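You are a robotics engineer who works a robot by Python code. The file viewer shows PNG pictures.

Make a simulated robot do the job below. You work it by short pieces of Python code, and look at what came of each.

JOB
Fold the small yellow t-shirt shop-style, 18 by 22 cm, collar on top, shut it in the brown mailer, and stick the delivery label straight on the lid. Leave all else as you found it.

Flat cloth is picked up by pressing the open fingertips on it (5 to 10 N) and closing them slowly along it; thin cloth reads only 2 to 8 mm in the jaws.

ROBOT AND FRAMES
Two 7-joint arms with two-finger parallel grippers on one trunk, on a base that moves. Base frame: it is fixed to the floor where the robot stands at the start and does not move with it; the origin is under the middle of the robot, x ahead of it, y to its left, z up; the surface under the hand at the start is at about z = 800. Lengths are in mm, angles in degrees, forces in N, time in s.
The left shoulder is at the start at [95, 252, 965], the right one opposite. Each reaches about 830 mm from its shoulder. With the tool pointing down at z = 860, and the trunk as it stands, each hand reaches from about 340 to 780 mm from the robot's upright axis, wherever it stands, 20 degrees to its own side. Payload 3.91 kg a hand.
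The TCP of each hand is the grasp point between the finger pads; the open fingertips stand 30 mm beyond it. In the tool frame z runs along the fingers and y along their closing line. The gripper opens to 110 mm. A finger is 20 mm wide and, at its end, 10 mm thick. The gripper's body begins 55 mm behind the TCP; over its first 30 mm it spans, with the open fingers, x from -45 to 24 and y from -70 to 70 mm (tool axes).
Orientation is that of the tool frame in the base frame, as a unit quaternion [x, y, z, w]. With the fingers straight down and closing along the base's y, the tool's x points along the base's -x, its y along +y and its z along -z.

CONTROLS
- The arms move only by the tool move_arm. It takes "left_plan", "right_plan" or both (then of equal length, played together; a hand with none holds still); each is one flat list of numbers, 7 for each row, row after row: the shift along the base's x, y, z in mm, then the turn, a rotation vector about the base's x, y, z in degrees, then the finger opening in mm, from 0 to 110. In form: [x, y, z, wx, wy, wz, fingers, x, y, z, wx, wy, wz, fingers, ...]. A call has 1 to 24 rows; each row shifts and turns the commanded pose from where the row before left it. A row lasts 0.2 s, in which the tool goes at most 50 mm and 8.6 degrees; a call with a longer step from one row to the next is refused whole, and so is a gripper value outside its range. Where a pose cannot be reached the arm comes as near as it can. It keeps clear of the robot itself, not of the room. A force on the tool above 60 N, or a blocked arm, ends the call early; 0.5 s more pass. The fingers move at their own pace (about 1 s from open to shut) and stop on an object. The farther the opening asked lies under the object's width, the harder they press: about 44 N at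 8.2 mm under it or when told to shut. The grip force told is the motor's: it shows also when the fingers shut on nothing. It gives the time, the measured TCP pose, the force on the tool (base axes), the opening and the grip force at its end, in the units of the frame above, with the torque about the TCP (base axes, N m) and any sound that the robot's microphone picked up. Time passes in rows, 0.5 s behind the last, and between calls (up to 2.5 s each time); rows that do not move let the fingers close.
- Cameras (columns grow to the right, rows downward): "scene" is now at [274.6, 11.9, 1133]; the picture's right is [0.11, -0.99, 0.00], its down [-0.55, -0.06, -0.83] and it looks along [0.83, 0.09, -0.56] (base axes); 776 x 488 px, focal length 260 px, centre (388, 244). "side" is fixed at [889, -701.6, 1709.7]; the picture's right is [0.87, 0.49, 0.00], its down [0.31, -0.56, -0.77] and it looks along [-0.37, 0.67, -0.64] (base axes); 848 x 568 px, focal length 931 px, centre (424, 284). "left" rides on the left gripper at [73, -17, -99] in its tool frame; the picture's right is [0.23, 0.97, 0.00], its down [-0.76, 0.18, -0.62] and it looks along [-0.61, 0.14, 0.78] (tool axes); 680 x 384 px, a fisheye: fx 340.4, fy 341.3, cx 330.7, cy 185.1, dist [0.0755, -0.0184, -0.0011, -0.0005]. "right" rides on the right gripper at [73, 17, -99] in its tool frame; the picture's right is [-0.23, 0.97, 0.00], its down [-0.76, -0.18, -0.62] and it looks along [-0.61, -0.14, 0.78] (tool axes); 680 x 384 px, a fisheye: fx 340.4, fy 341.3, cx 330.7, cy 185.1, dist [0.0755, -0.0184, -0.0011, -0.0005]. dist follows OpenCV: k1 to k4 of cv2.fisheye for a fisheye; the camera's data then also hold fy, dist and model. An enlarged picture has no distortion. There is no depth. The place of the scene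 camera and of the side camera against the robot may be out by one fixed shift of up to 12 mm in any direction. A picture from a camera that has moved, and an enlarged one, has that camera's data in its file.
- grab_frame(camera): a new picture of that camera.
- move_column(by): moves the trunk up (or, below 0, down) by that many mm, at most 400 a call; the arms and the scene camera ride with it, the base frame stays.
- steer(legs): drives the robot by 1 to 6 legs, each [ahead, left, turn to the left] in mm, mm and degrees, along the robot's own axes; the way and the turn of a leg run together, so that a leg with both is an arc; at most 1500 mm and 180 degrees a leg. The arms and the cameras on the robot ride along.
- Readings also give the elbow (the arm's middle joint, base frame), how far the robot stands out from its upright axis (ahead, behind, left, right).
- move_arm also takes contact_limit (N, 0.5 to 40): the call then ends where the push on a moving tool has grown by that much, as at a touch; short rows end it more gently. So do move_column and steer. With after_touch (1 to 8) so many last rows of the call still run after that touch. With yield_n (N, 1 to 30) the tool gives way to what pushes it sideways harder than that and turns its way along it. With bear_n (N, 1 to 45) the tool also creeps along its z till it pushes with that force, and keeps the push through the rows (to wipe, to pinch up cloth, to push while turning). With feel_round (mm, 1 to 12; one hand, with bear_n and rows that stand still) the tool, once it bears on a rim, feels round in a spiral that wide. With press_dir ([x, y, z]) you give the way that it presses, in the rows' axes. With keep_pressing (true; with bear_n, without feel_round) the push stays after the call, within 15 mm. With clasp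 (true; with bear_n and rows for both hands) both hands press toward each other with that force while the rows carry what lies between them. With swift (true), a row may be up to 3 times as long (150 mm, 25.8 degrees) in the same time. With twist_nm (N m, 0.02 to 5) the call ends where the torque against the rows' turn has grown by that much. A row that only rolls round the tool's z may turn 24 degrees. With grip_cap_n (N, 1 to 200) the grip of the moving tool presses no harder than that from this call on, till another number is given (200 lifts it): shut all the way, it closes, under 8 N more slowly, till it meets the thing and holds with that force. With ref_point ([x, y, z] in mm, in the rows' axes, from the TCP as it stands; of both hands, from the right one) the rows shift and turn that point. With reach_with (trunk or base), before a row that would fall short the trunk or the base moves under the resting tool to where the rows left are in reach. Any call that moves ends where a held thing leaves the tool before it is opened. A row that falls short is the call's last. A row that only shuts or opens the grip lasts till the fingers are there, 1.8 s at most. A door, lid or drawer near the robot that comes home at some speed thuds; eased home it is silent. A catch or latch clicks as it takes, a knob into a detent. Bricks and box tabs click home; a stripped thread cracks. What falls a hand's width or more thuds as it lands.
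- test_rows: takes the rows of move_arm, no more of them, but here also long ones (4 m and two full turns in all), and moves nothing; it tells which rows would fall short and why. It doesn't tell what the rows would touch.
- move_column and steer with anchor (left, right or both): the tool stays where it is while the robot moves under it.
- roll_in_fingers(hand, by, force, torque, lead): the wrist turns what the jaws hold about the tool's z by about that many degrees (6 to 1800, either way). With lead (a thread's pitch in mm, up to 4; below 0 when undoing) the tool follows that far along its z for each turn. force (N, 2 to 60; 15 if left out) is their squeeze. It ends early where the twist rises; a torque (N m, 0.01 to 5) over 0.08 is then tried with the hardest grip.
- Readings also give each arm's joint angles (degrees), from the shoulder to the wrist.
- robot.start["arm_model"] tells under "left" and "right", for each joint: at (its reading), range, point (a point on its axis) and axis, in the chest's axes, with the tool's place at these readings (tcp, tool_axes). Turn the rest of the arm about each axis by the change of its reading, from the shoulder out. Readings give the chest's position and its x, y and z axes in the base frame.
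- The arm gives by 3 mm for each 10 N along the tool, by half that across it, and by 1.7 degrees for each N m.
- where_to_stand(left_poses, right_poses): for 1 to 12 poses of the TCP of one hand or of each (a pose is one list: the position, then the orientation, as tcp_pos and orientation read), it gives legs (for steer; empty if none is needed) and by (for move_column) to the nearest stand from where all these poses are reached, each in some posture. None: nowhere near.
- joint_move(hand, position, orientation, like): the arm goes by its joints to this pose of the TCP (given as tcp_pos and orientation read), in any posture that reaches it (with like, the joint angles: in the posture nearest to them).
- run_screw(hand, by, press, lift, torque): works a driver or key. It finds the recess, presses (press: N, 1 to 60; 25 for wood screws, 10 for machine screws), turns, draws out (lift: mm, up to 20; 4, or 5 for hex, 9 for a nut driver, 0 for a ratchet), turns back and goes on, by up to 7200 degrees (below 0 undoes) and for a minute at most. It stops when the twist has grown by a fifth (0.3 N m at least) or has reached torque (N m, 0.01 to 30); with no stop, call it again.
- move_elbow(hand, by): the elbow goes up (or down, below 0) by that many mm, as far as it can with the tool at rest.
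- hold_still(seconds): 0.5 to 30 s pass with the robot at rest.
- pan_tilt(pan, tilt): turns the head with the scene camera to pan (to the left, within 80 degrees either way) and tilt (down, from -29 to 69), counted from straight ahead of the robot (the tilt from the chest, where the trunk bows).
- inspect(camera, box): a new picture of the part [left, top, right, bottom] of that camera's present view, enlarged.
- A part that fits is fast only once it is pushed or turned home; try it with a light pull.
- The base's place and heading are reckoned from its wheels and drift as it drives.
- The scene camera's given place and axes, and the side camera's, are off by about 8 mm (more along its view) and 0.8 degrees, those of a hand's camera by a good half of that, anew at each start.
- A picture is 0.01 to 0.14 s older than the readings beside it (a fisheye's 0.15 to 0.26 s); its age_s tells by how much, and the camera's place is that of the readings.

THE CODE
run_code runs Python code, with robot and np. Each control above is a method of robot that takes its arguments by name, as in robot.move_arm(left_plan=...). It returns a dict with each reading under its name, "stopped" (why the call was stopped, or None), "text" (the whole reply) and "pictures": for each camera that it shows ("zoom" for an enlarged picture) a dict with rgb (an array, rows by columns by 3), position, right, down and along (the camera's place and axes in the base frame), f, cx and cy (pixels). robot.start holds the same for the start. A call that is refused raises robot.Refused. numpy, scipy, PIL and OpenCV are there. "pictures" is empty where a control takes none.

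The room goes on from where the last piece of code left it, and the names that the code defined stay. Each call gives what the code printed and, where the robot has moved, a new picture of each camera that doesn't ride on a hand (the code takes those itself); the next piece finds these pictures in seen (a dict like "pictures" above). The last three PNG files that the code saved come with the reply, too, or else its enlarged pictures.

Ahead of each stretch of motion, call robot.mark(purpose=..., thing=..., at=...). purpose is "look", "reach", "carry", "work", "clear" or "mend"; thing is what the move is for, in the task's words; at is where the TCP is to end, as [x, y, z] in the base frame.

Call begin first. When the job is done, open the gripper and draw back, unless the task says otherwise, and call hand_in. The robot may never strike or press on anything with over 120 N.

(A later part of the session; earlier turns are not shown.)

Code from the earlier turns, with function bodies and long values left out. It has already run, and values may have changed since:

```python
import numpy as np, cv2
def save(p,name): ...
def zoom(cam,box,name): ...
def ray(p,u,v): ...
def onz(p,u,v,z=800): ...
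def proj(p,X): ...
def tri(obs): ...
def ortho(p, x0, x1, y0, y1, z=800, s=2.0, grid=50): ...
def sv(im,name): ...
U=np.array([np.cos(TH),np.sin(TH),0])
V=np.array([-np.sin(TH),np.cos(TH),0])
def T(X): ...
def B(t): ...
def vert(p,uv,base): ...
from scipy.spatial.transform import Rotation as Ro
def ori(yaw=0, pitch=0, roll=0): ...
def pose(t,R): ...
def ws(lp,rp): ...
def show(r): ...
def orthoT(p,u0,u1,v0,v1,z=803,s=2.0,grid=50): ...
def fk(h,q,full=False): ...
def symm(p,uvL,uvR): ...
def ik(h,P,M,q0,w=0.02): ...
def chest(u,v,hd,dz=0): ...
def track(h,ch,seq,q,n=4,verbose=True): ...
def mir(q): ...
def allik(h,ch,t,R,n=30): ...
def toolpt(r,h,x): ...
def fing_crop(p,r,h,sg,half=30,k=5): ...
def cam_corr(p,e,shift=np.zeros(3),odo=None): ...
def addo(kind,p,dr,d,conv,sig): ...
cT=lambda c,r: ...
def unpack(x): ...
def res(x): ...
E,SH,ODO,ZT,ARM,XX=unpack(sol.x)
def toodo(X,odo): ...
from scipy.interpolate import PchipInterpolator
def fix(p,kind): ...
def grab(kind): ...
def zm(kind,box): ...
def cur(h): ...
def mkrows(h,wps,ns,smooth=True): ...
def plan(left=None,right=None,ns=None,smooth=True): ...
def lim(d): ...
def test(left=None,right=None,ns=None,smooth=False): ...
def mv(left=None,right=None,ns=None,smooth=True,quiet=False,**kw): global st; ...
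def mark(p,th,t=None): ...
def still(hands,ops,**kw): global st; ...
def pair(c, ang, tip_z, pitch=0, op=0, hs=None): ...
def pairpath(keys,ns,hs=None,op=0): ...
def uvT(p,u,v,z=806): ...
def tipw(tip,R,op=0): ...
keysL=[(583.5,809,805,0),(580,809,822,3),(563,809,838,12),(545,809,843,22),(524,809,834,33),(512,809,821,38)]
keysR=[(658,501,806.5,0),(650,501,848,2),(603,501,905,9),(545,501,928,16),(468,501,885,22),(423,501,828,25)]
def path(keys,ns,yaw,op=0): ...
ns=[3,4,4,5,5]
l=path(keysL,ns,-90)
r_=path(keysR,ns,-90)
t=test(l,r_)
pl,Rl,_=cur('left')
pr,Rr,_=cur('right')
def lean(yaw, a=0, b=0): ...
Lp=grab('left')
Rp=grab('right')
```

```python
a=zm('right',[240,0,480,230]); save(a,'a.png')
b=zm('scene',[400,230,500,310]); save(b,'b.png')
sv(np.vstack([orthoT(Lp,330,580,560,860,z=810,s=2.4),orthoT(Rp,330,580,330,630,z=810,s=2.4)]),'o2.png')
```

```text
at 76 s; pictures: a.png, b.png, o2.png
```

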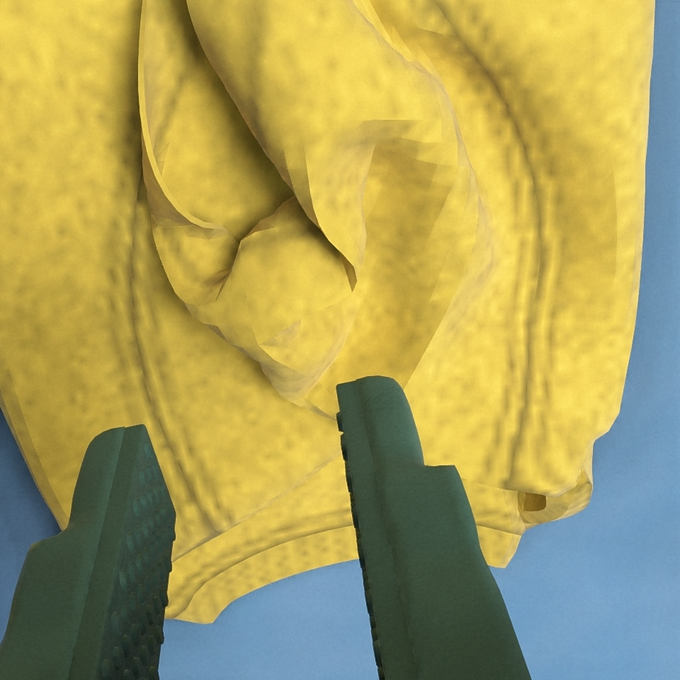

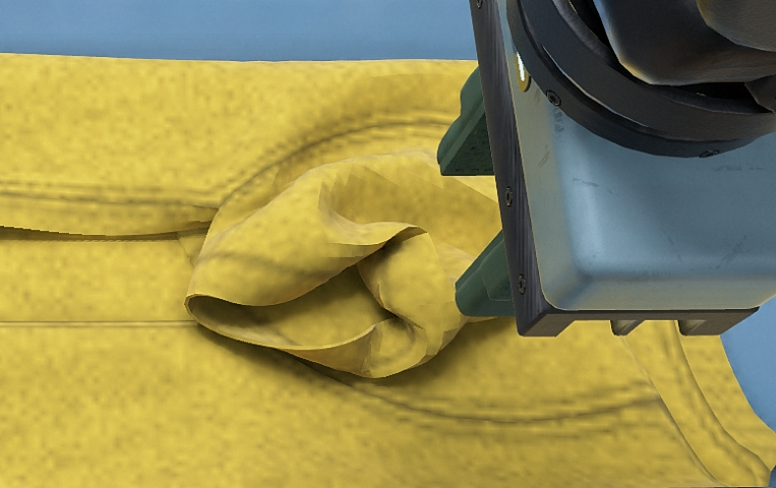

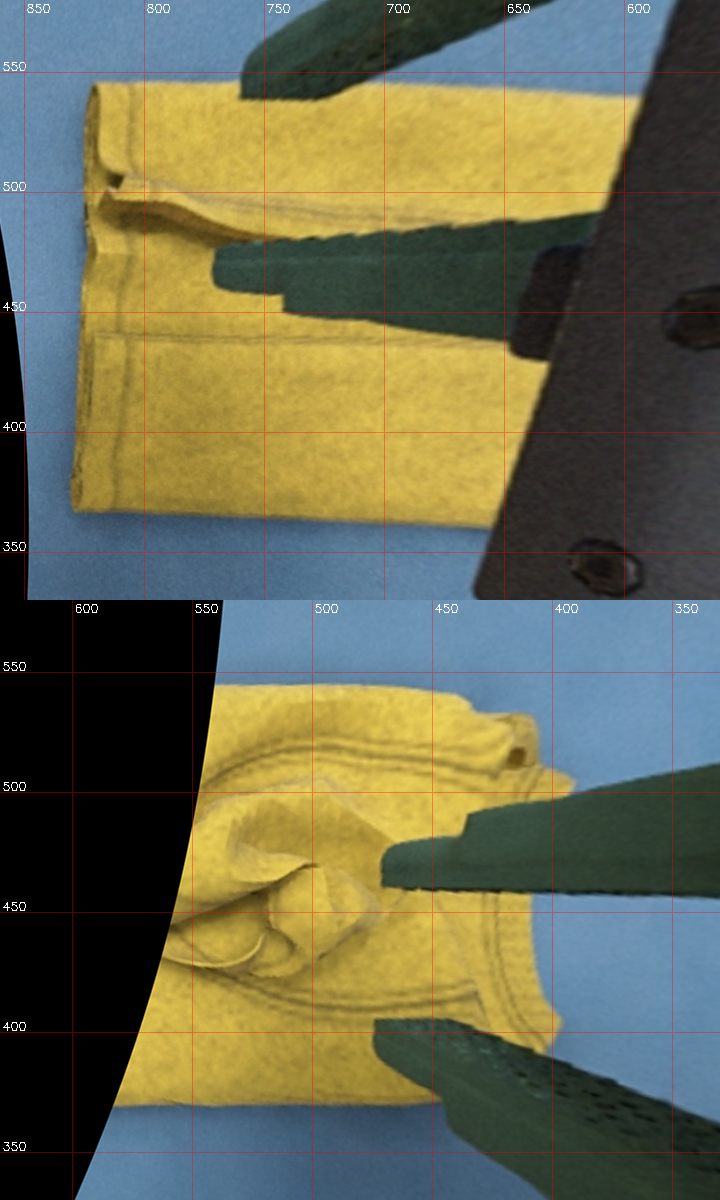

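```python
for n,(pa,pb) in dict(P1=((355,285),(425,231)),P2=((232,232),(392,318)),P3=((297,198),(358,262)),P4=((212,303),(385,377)),P5=((372,135),(335,172)),P6=((470,190),(390,155))).items():
    X,e=tri([(a,*pa),(b,*pb)]); print(n,T(X),e)
c_=zm('left',[300,30,420,130]); save(c_,'c.png')
```

```text
P1 [469.6 499.8 811.7] [1.4, 1.4]
P2 [442.6 513.6 796.6] [0.9, 0.9]
P3 [459.7 523.3 807.5] [1.4, 1.4]
P4 [429.  505.2 788.4] [10.8, 10.8]
P5 [472.5 540.8 852.1] [1.5, 1.5]
P6 [507.6 505.8 791. ] [1.9, 1.9]
at 76 s; pictures: c.png
```

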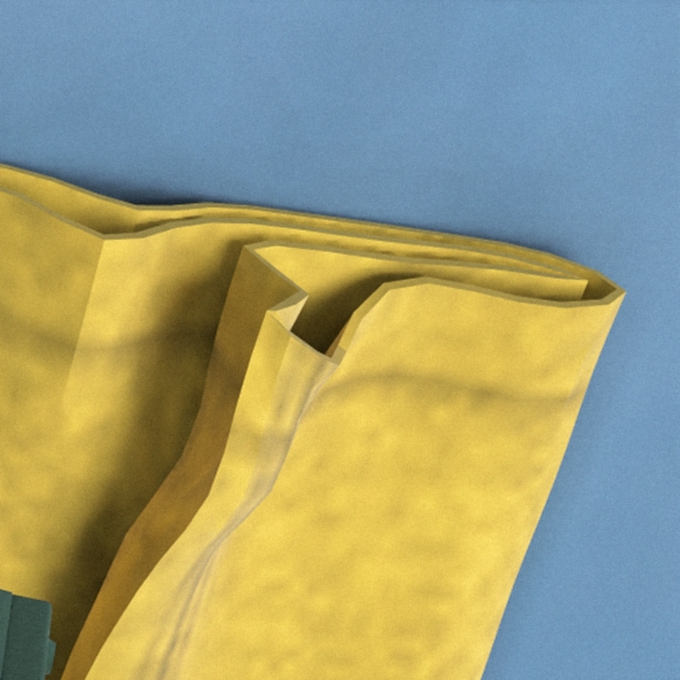

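```python
mark('mend','yellow t-shirt: smooth the sleeve',[394,503,849])
mv(right=[([492,508,890],lean(-90,0),4),([503,508,853],None,0),([490,508,848],None,0),([394,503,847],None,0),([392,505,880],None,0),([440,560,925],None,20)],ns=[4,3,2,8,2,4])
Rp=grab('right')
sv(orthoT(zm('scene',[280,170,540,320]),370,620,360,860,z=810,s=2),'o1.png'); save(zm('right',[200,40,500,280]),'a.png')
```

```text
L tcp(T) [458.4 809.4 925.3] z [0.26, 0.0, -0.96] y [0.96, -0.01, 0.26] F [0.  0.1 0.1] open 31.0 grip 0.0 q [108.1, 46.2, -102.6, 136.6, 61.7, -82.3, 3.6] elb [ 388.4 1113.1 1161.1]
R tcp(T) [439.8 559.9 925.4] z [0.0, 0.0, -1.0] y [1.0, -0.01, 0.0] F [-0.1 -0.4  0. ] open 19.9 grip 0.0 q [115.7, 27.3, -107.1, 124.0, -95.8, 75.2, 7.0] elb [ 444.2  261.2 1196.1]
t 81.4 base(T) [ 87.  643.2] hd 0.0 chest [ 118.5  641.5 1190.8] [0.9129, 0.17, -0.3712] trunk [-443.0, 71.0] out [430.0, 280.0, 540.0, 450.0] stopped: None
{"right joints allow a turn about the tool's z of": [170.0, -180.0], 'stops so far': 1}
at 81 s; pictures: scene, side, o1.png, a.png
```

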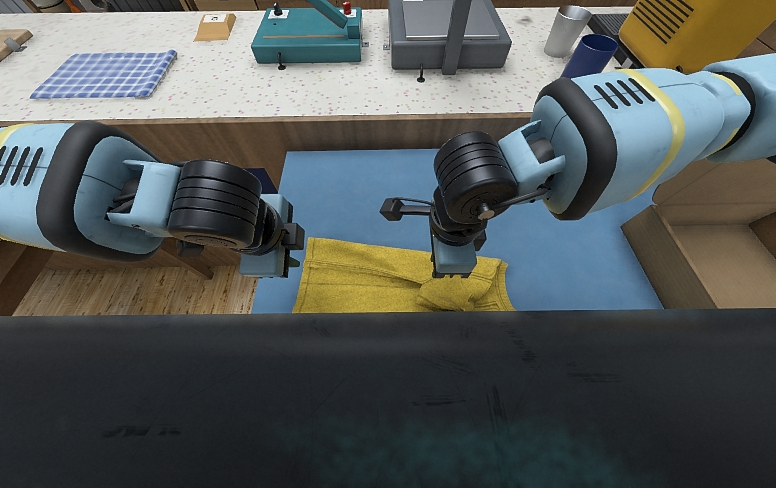

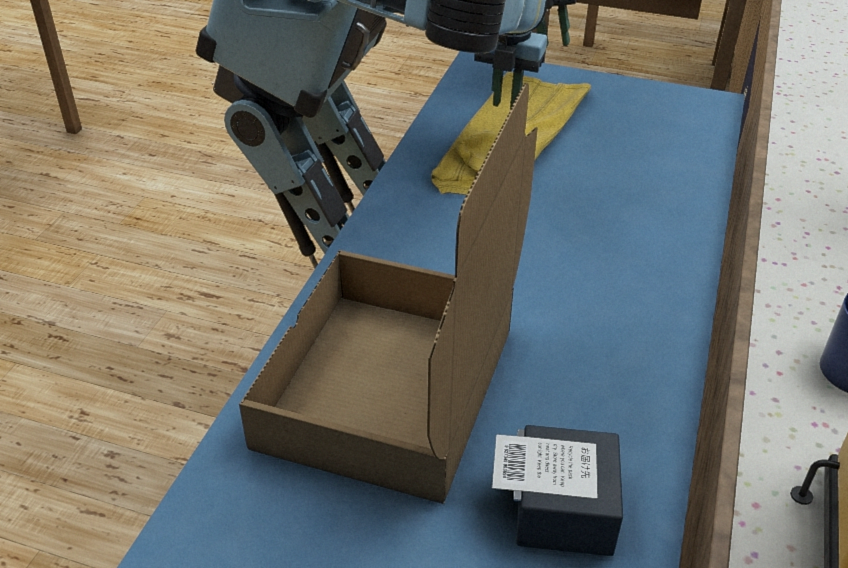

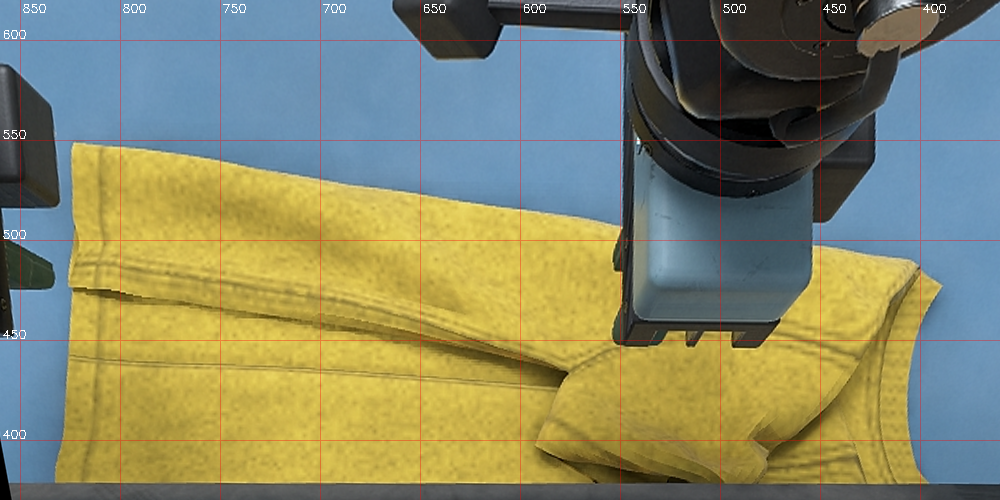

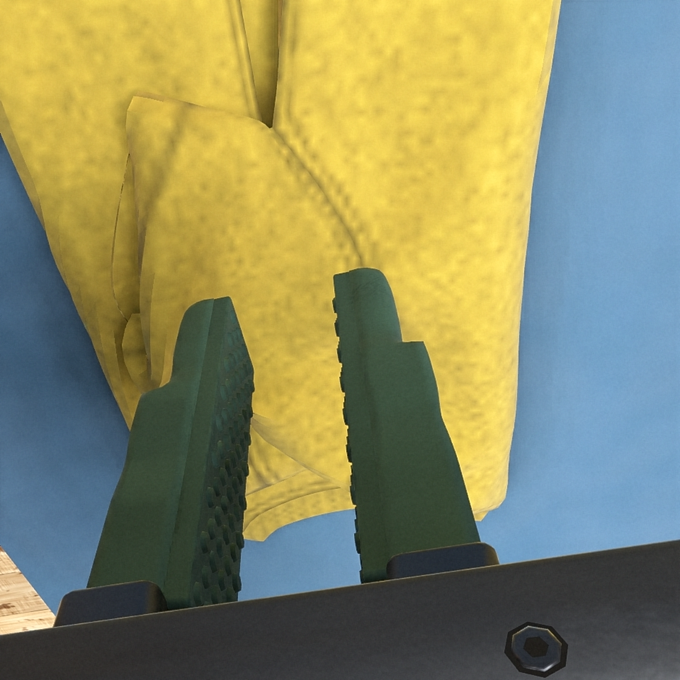

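```python
Lp=grab('left'); Rp=grab('right')
sv(np.hstack([orthoT(Lp,300,580,610,860,z=810,s=2.2),orthoT(Rp,300,580,350,630,z=810,s=2.2)]),'o2.png')
sv(np.hstack([Lp['rgb'],Rp['rgb']]).astype(np.uint8),'h.png')
sd=zm('side',[410,60,610,210]); save(sd,'z.png')
for uv in [(0,0)]: pass
```

```text
at 81 s; pictures: o2.png, h.png, z.png
```

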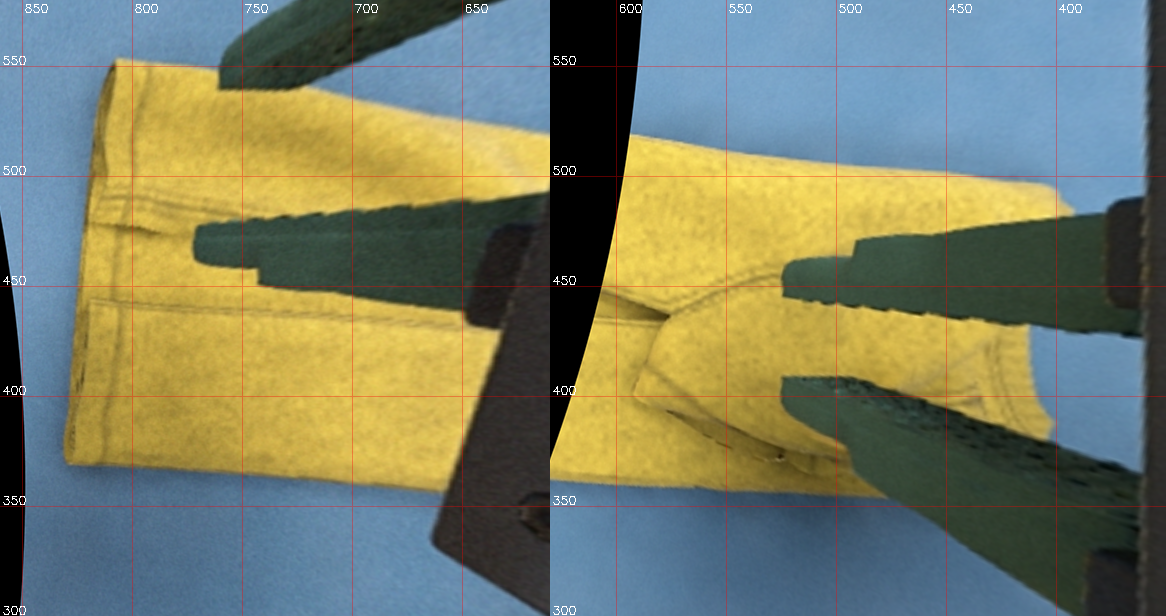

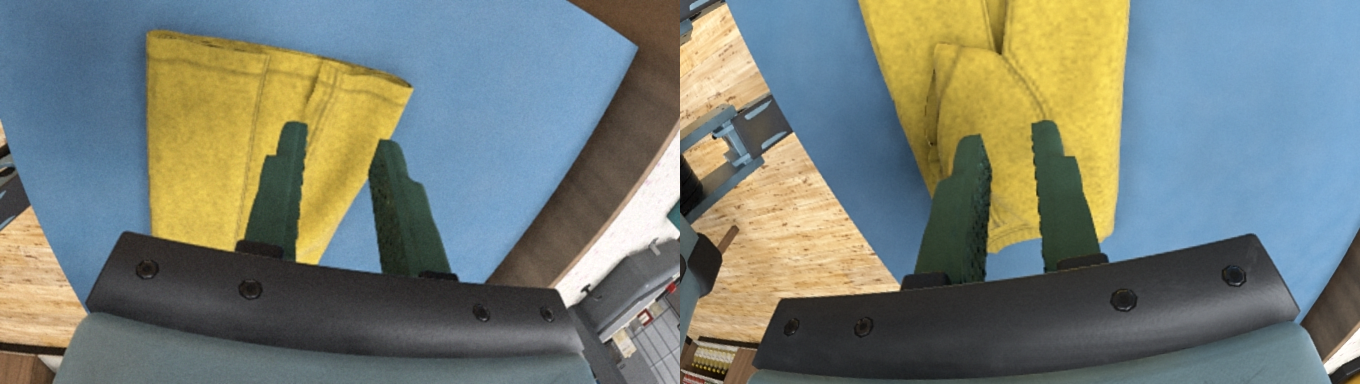

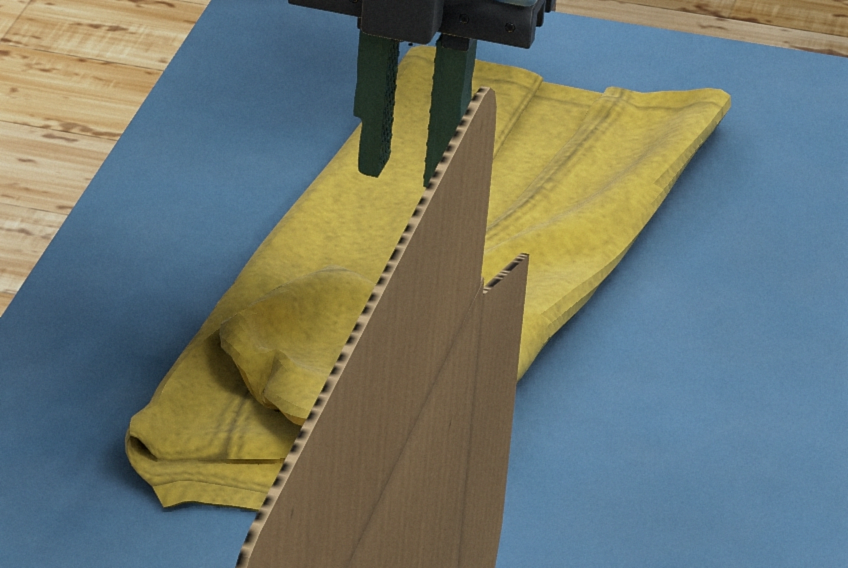

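```python
s6=zm('side',[435,130,505,190]); save(s6,'a.png')
r6=zm('right',[220,50,340,200]); save(r6,'b.png')
h6=zm('scene',[410,260,520,320]); save(h6,'c.png')
```

```text
at 81 s; pictures: a.png, b.png, c.png
```

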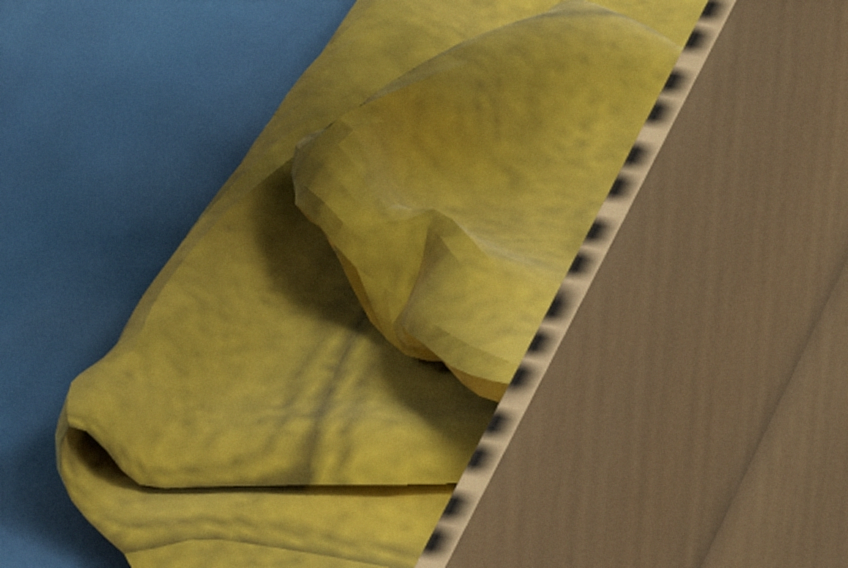

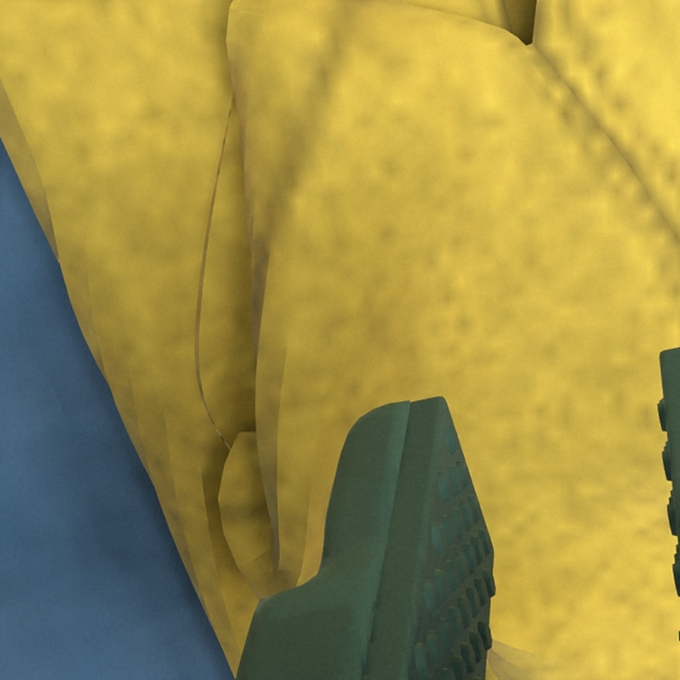

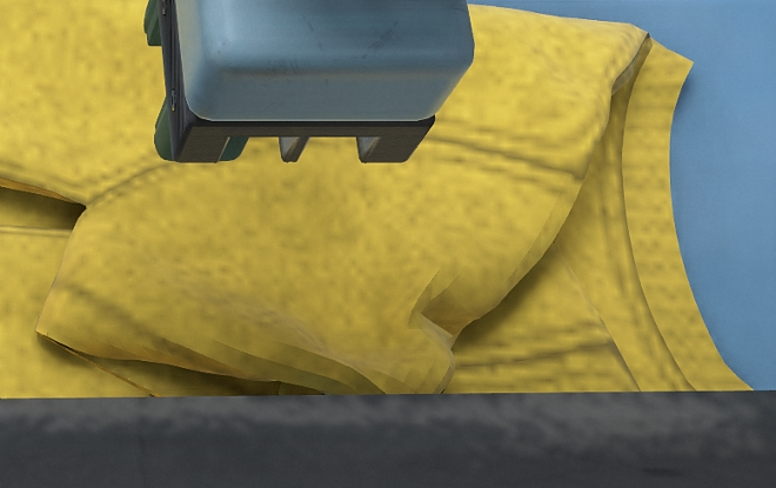

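```python
def odofix(p,odo):
    q=dict(p); Rz=Ro.from_euler('z',-odo[2],degrees=True); q['position']=toodo(p['position'],odo)
    for k in('right','down','along'): q[k]=Rz.apply(p[k])
    return q
s6o=odofix(s6,ODO)
for n,obs_ in dict(dent=[(s6o,432,210),(h6,412,318)],corner=[(s6o,580,2),(h6,36,331),(r6,232,3)],seam=[(s6o,308,484),(h6,612,340)],nose=[(s6o,295,180),(r6,272,590)],notch=[(s6o,440,360),(h6,452,345)]).items():
    X,e=tri(obs_); print(n,T(X),e)
for uv in [(60,450),(130,567),(250,150),(355,0),(120,345)]: print(uv,T(onz(s6o,*uv,812)))
```

```text
dent [395.5 492.8 828.7] [1.5, 1.5]
corner [397.6 592.  815.7] [1.3, 2.3, 2.9]
seam [393.5 430.4 807.5] [0.3, 0.3]
nose [370.8 501.3 823.1] [3.0, 3.0]
notch [398.5 476.8 805.8] [5.9, 5.9]
(60, 450) [350.1 419.1 812. ]
(130, 567) [373.7 388.5 812. ]
(250, 150) [351.4 527.  812. ]
(355, 0) [353.9 585.6 812. ]
(120, 345) [349.4 455.3 812. ]
at 81 s; pictures: none, as the robot has not moved
```

```python
mark('mend','yellow t-shirt: re-lay the second sleeve',[384,510,851])
mv(right=[([386,512,890],lean(-90,0),50),([384,510,851],None,50),(None,None,25),(None,None,0),(None,None,0)],ns=[4,3,3,3,1])
sv(np.hstack([zm('side',[420,110,540,200])['rgb'],cv2.resize(np.asarray(grab('right')['rgb'])[:,150:534],(568,568))]).astype(np.uint8),'a.png')
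```

```text
L tcp(T) [458.3 809.4 925.3] z [0.26, 0.0, -0.96] y [0.96, -0.01, 0.26] F [-0.2 -0.3  0.1] open 31.0 grip 0.1 q [108.0, 46.2, -102.6, 136.5, 61.6, -82.3, 3.5] elb [ 388.3 1112.3 1161. ]
R tcp(T) [383.6 510.3 850.6] z [0.01, -0.0, -1.0] y [1.0, 0.0, 0.01] F [ 0.2 -0.   0.3] open 2.9 grip 27.4 q [107.5, 33.9, -117.1, 133.2, -113.9, 71.9, 13.8] elb [ 425.3  225.1 1148.8]
t 85.6 base(T) [ 87.  643.1] hd 0.1 chest [ 118.   641.4 1191.3] [0.9134, 0.1701, -0.3699] trunk [-443.0, 71.0] out [410.0, 280.0, 540.0, 490.0] stopped: None
{'left_mean force': [-0.09, -0.28, -0.07], 'right_mean force': [0.22, -0.08, 0.18], "right joints allow a turn about the tool's z of": [180.0, -200.0], 'stops so far': 1}
at 86 s; pictures: scene, side, a.png
```

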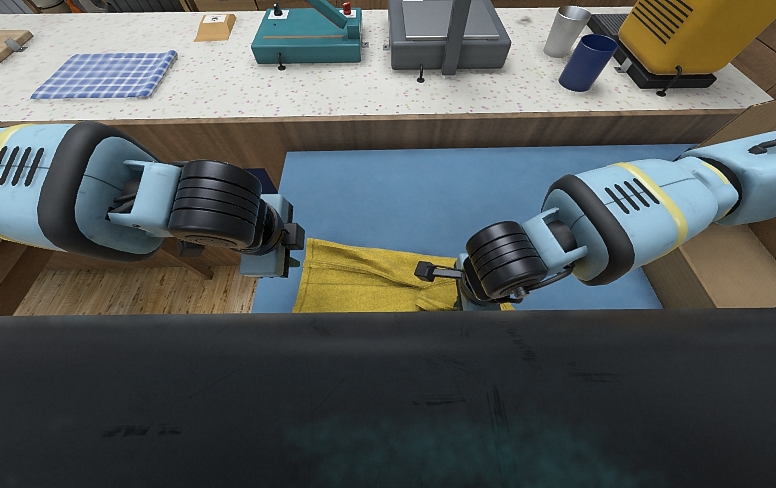

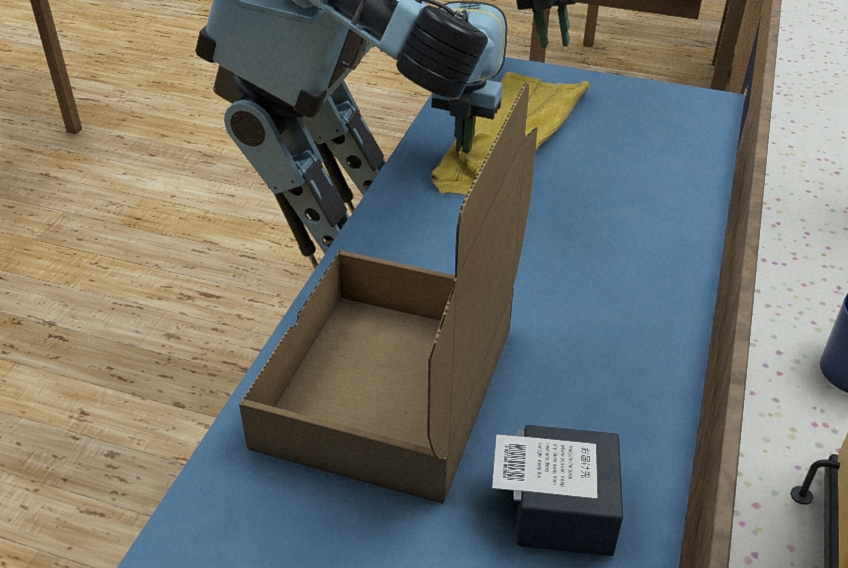

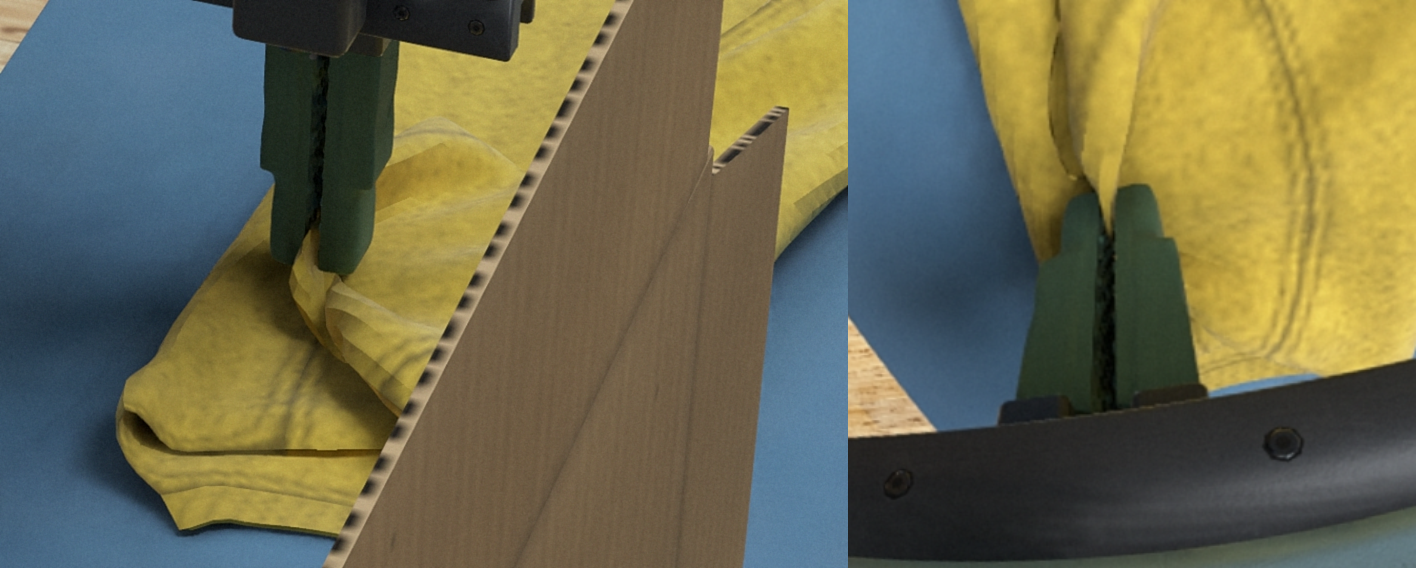

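```python
k=path([(384,510,821,0),(398,510,848,0),(465,510,890,0),(532,508,898,0)],[3,5,5],-90)
mv(right=k,ns=[1]*len(k),smooth=False)
Lp=grab('left'); Rp=grab('right')
save(zm('side',[410,60,610,210]),'z.png'); sv(np.hstack([Lp['rgb'],Rp['rgb']]).astype(np.uint8),'h.png')
sv(np.hstack([orthoT(Lp,300,580,610,860,z=810,s=2.2),orthoT(Rp,300,580,350,630,z=808,s=2.2)]),'o2.png')
```

```text
L tcp(T) [458.4 809.4 925.3] z [0.26, 0.0, -0.96] y [0.96, -0.01, 0.26] F [-0.2 -0.3  0. ] open 31.0 grip 0.0 q [108.1, 46.2, -102.6, 136.6, 61.7, -82.3, 3.6] elb [ 388.5 1113.3 1160.9]
R tcp(T) [532.2 507.7 928. ] z [-0.0, 0.0, -1.0] y [1.0, 0.0, -0.0] F [ 0.2 -0.2 -0.2] open 2.9 grip 26.5 q [117.3, 33.4, -108.3, 109.6, -90.6, 74.0, -14.8] elb [ 428.9  229.3 1203. ]
t 88.7 base(T) [ 87.  643.1] hd 0.1 chest [ 118.5  641.5 1190.9] [0.913, 0.17, -0.3708] trunk [-443.0, 71.0] out [500.0, 280.0, 540.0, 480.0] stopped: None
{"right joints allow a turn about the tool's z of": [180.0, -150.0], 'stops so far': 1}
at 89 s; pictures: scene, side, z.png, h.png, o2.png
```

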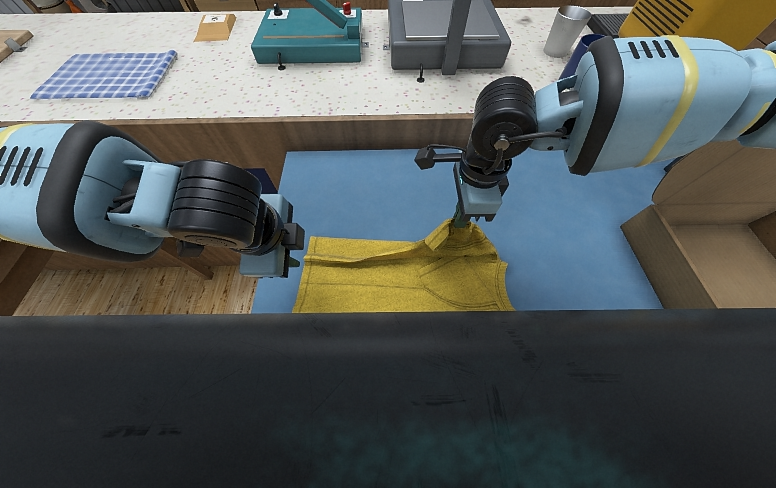

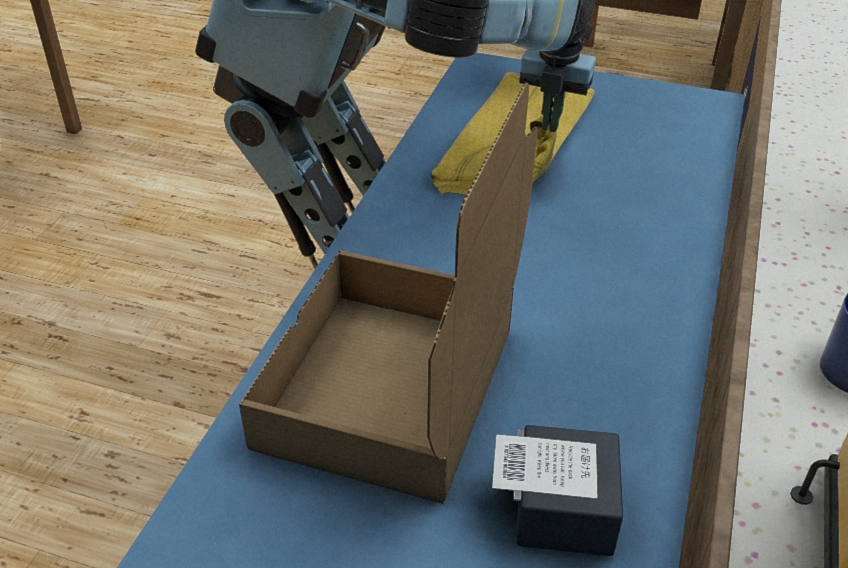

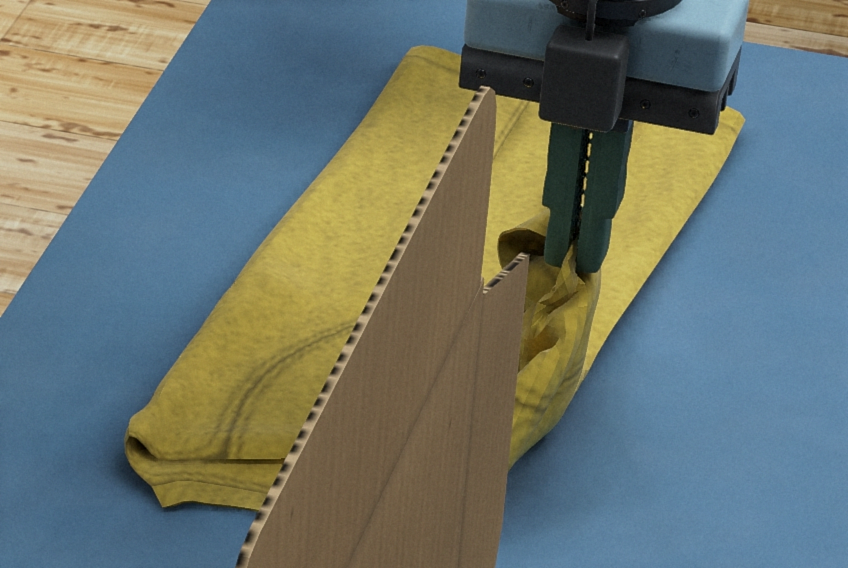

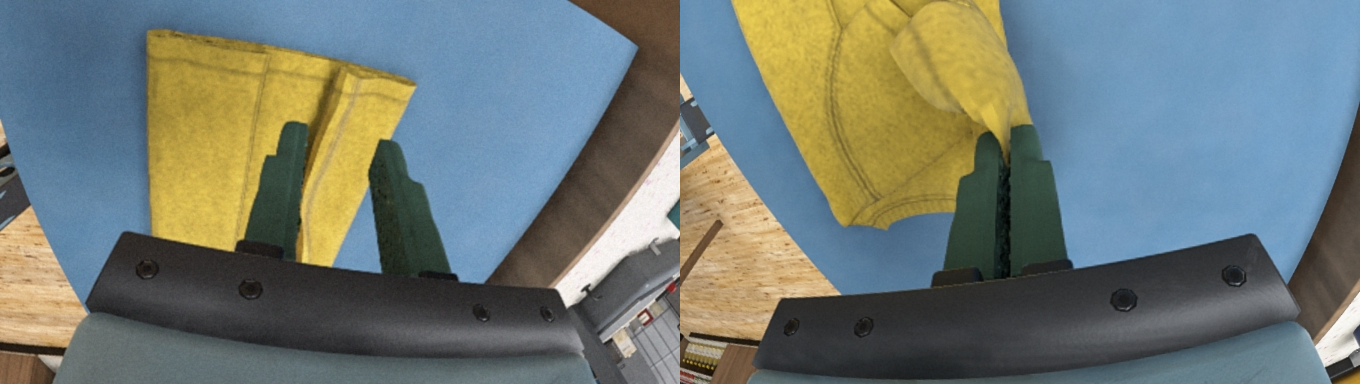

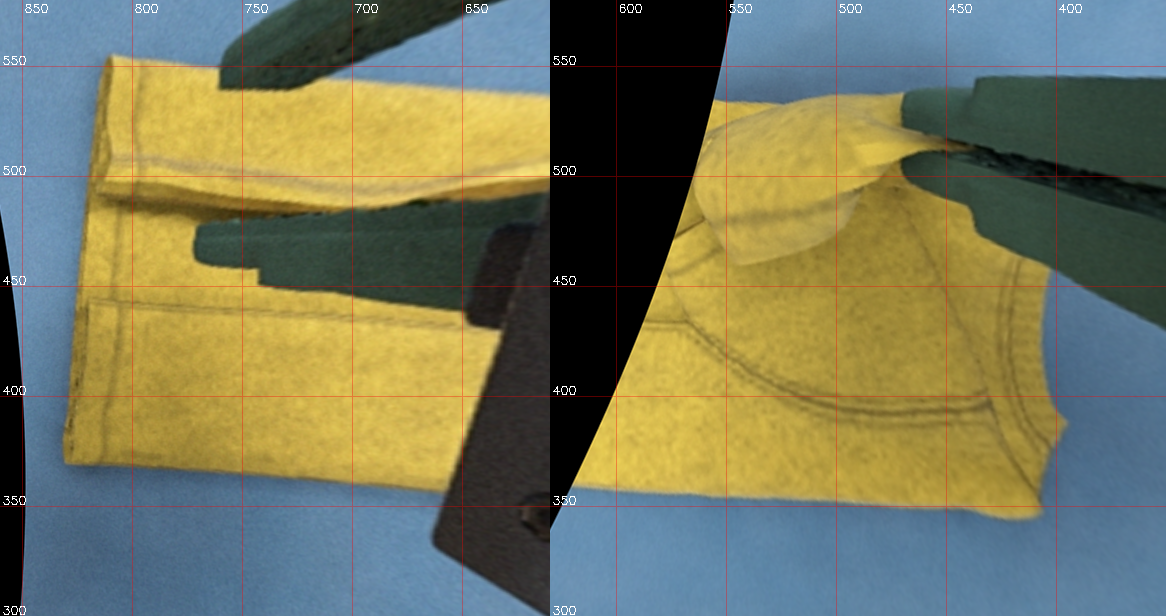

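```python
k=path([(532,508,898,0),(492,508,870,10),(458,508,843,20),(440,508,826,25)],[4,3,3],-90)
mv(right=k,ns=[1]*len(k),smooth=False)
Rp=grab('right')
save(zm('side',[410,60,610,210]),'z.png'); sv(orthoT(zm('scene',[280,170,540,320]),370,620,360,860,z=812,s=2),'o1.png')
sv(orthoT(Rp,300,580,350,630,z=812,s=2.2),'o2.png')
```

```text
L tcp(T) [458.3 809.4 925.3] z [0.26, 0.0, -0.96] y [0.96, -0.01, 0.26] F [-0.2 -0.3 -0.1] open 31.0 grip 0.0 q [108.1, 46.2, -102.6, 136.6, 61.7, -82.3, 3.5] elb [ 388.5 1113.3 1160.9]
R tcp(T) [427.3 508.5 852.9] z [0.42, -0.0, -0.91] y [0.91, -0.0, 0.42] F [ 0.3 -0.2 -0.1] open 2.9 grip 27.0 q [106.2, 32.0, -121.8, 137.3, -143.2, 81.6, 27.4] elb [ 428.6  233.5 1139.1]
t 94.0 base(T) [ 87.  643.1] hd 0.1 chest [ 118.3  641.5 1191.1] [0.9131, 0.1701, -0.3705] trunk [-443.0, 71.0] out [420.0, 280.0, 540.0, 480.0] stopped: None
{"right joints allow a turn about the tool's z of": [190.0, -220.0], 'stops so far': 1}
at 94 s; pictures: scene, side, z.png, o1.png, o2.png
```

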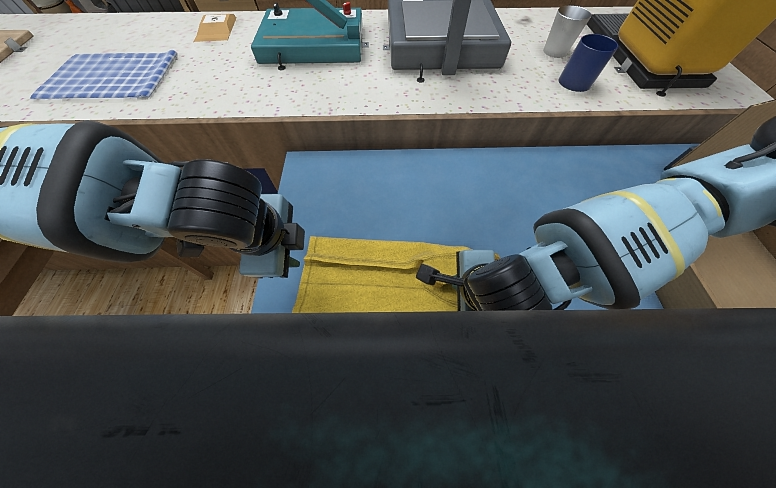

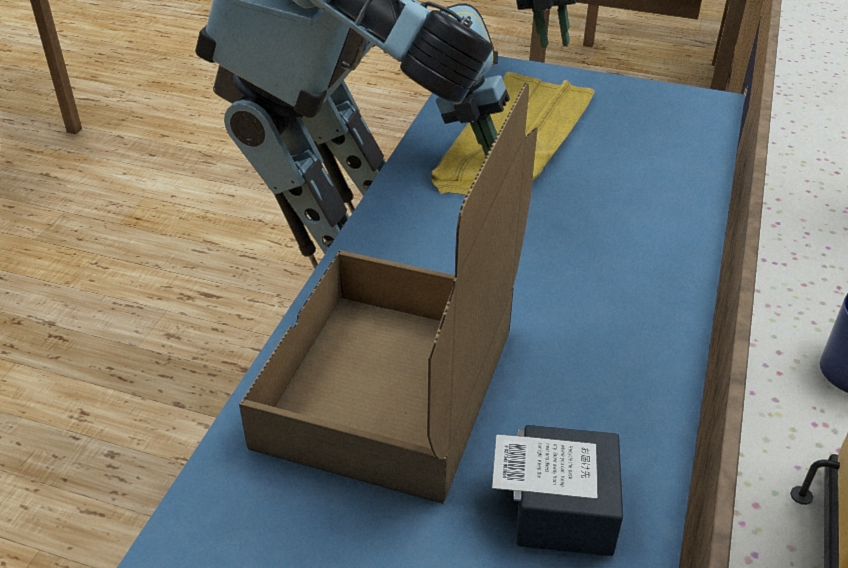

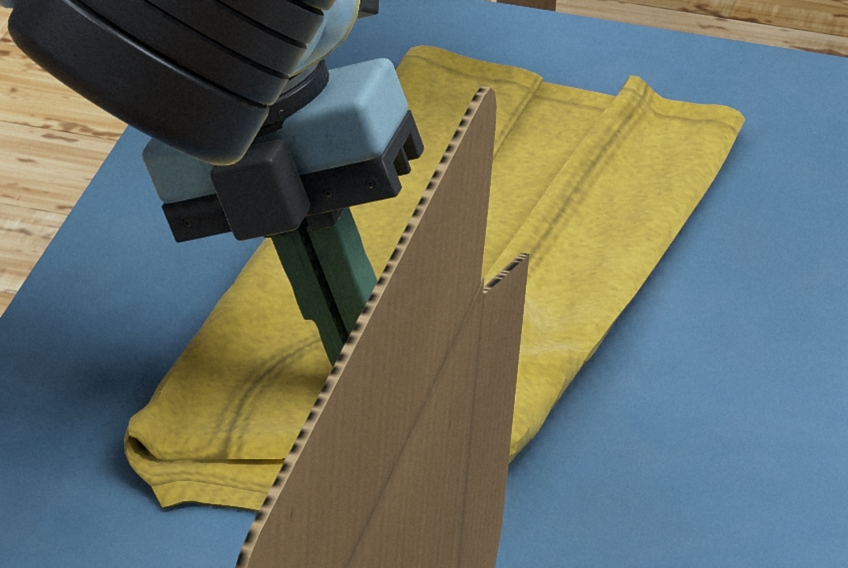

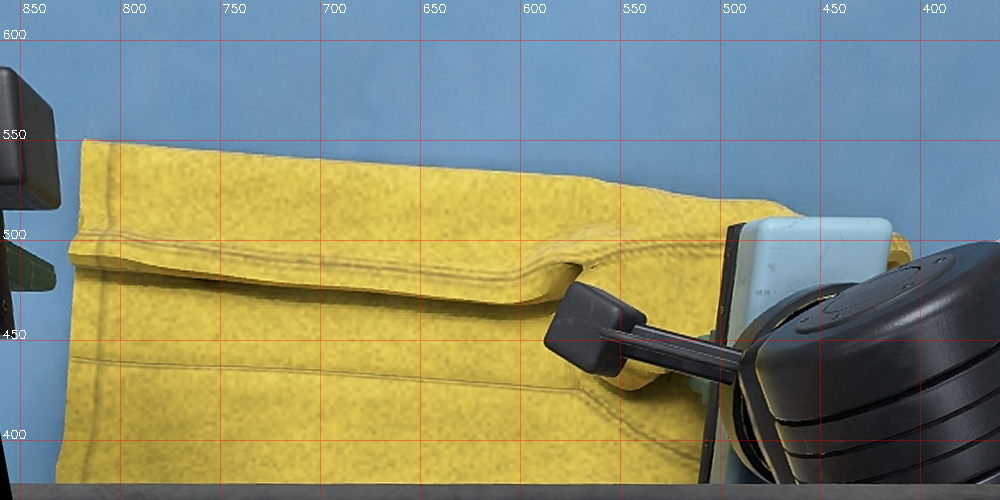

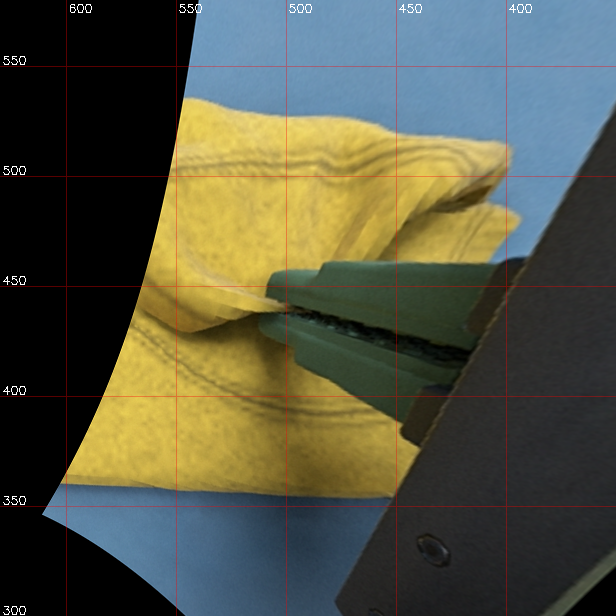

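```python
pr,Rr,_=cur('right')
mv(right=[(pr+[7,0,-1],Rr,0),(pr+[8,0,0],Rr,14),(pr+[8,0,3],Rr,26),(pr+[2,0,36],lean(-90,18),30),(pr+[30,25,80],lean(-85,5),34)],ns=[2,2,1,3,3])
Rp=grab('right'); sv(orthoT(Rp,300,580,350,630,z=812,s=2.2),'o2.png'); sv(orthoT(zm('scene',[280,170,540,320]),370,620,360,860,z=812,s=2),'o1.png')
Y=-3.5
Lw=[([400,808,900],lean(-30,12),40),tipw([390,803,808],lean(Y,12),40),tipw([380,635,970],lean(Y,12,15)),tipw([370,471,830],lean(Y,12,35))]
Rw=[([520,720,915],lean(-30,0),40),tipw([530,793,808],lean(Y,0),40),tipw([520,625,970],lean(Y,0,15)),tipw([510,461,830],lean(Y,0,35))]
t=test(Lw,Rw)
```

```text
L tcp(T) [458.4 809.3 925.2] z [0.26, 0.0, -0.96] y [0.96, -0.01, 0.26] F [ 0.1 -0.4 -0.2] open 31.0 grip 0.1 q [107.9, 46.1, -102.7, 136.5, 61.6, -82.2, 3.5] elb [ 388.3 1112.4 1161. ]
R tcp(T) [457.9 533.  933. ] z [0.08, 0.0, -1.0] y [0.99, 0.09, 0.08] F [-0.  -0.1 -0.2] open 32.9 grip 0.1 q [118.4, 32.1, -109.2, 126.3, -99.6, 74.2, 0.0] elb [ 431.4  236.  1209. ]
t 97.3 base(T) [ 87.  643.1] hd 0.1 chest [ 118.   641.4 1191.6] [0.9136, 0.1702, -0.3694] trunk [-443.0, 71.0] out [420.0, 280.0, 540.0, 480.0] stopped: None
{"right joints allow a turn about the tool's z of": [170.0, -170.0], 'stops so far': 1}
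left hand would fall short: row 4 (row 4: the arm would meet the robot's body; short by 124.0 mm and 11.0 degrees; no clear posture reaches the last pose from here; it does with the base 0.0 mm ahead and -200.0 to the left; with reach_with the robot looks for a place from which the rows are in reach)
at 97 s; pictures: scene, side, o2.png, o1.png
```

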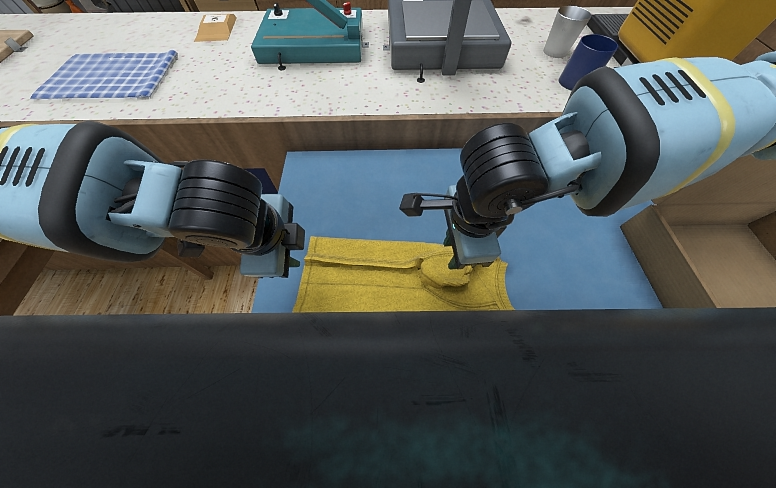

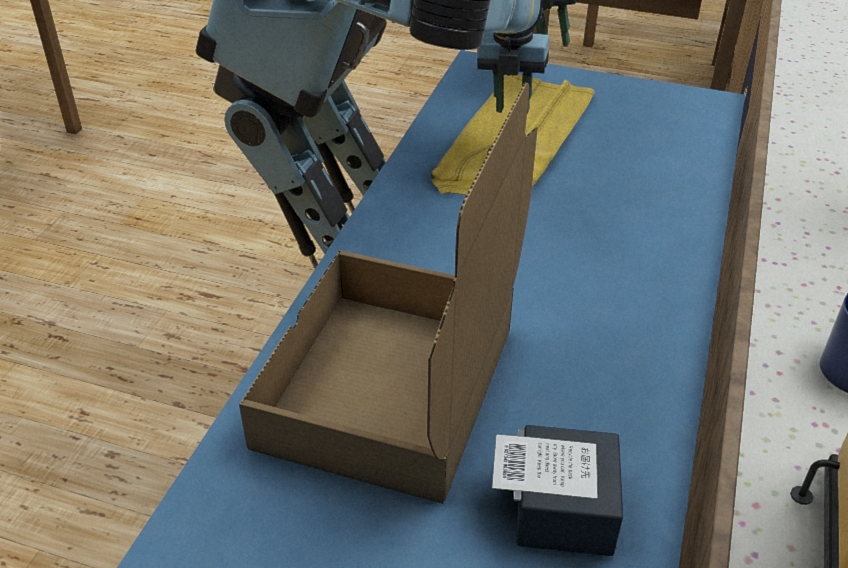

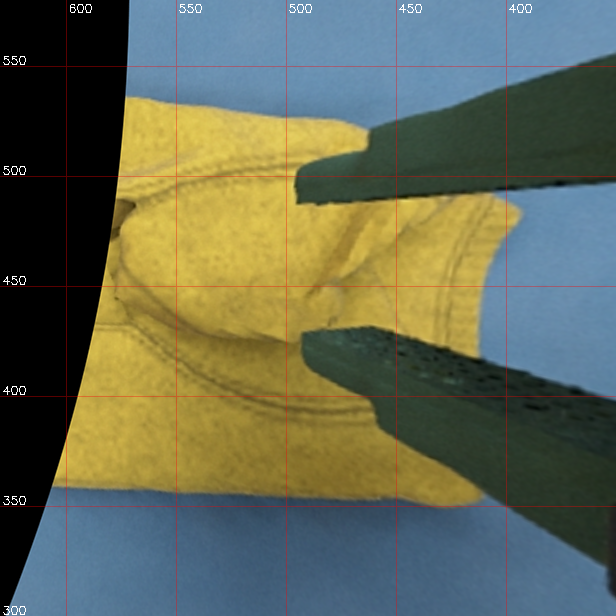

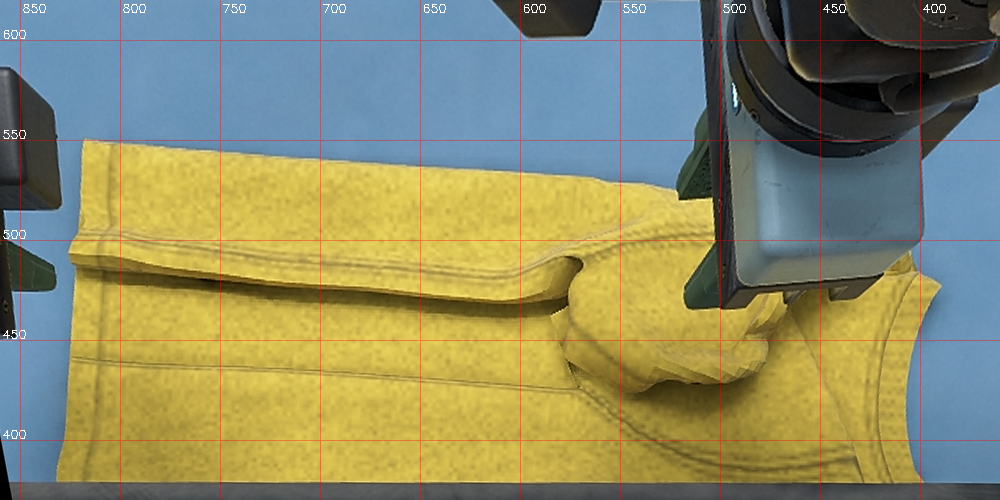

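```python
mark('reach','yellow t-shirt: hem',[530,793,838])
Lw=[([420,812,915],lean(-55,13),36),tipw([390,803,850],lean(Y,12),40)]
Rw=[([505,640,935],lean(-50,0),36),tipw([530,793,850],lean(Y,0),40)]
mv(Lw,Rw,ns=[5,7])
Lp=grab('left'); Rp=grab('right')
sv(np.hstack([orthoT(Lp,330,600,660,880,z=810,s=2.6),orthoT(Rp,330,600,660,880,z=810,s=2.6)]),'o2.png'); sv(np.hstack([Lp['rgb'],Rp['rgb']]).astype(np.uint8),'h.png')
```

```text
L tcp(T) [385.1 802.  878.9] z [0.21, -0.0, -0.98] y [0.05, 1.0, 0.01] F [-0.2 -0.3 -0.2] open 40.0 grip 0.1 q [87.0, 45.6, -95.3, 143.8, 49.3, -92.4, 95.5] elb [ 367.3 1109.8 1076. ]
R tcp(T) [529.2 793.2 879.9] z [0.0, 0.01, -1.0] y [0.06, 1.0, 0.01] F [ 0.4 -0.2  0.1] open 38.9 grip 0.0 q [105.9, -15.2, -104.9, 64.4, -89.4, 75.2, -96.5] elb [ 447.4  503.6 1146. ]
t 100.4 base(T) [ 87.  643.1] hd 0.1 chest [ 117.8  641.5 1191.8] [0.9138, 0.1702, -0.3688] trunk [-443.0, 71.0] out [490.0, 280.0, 540.0, 320.0] stopped: None
{"left joints allow a turn about the tool's z of": [0.0, 0.0], "right joints allow a turn about the tool's z of": [260.0, -70.0], 'stops so far': 1}
at 100 s; pictures: scene, side, o2.png, h.png
```

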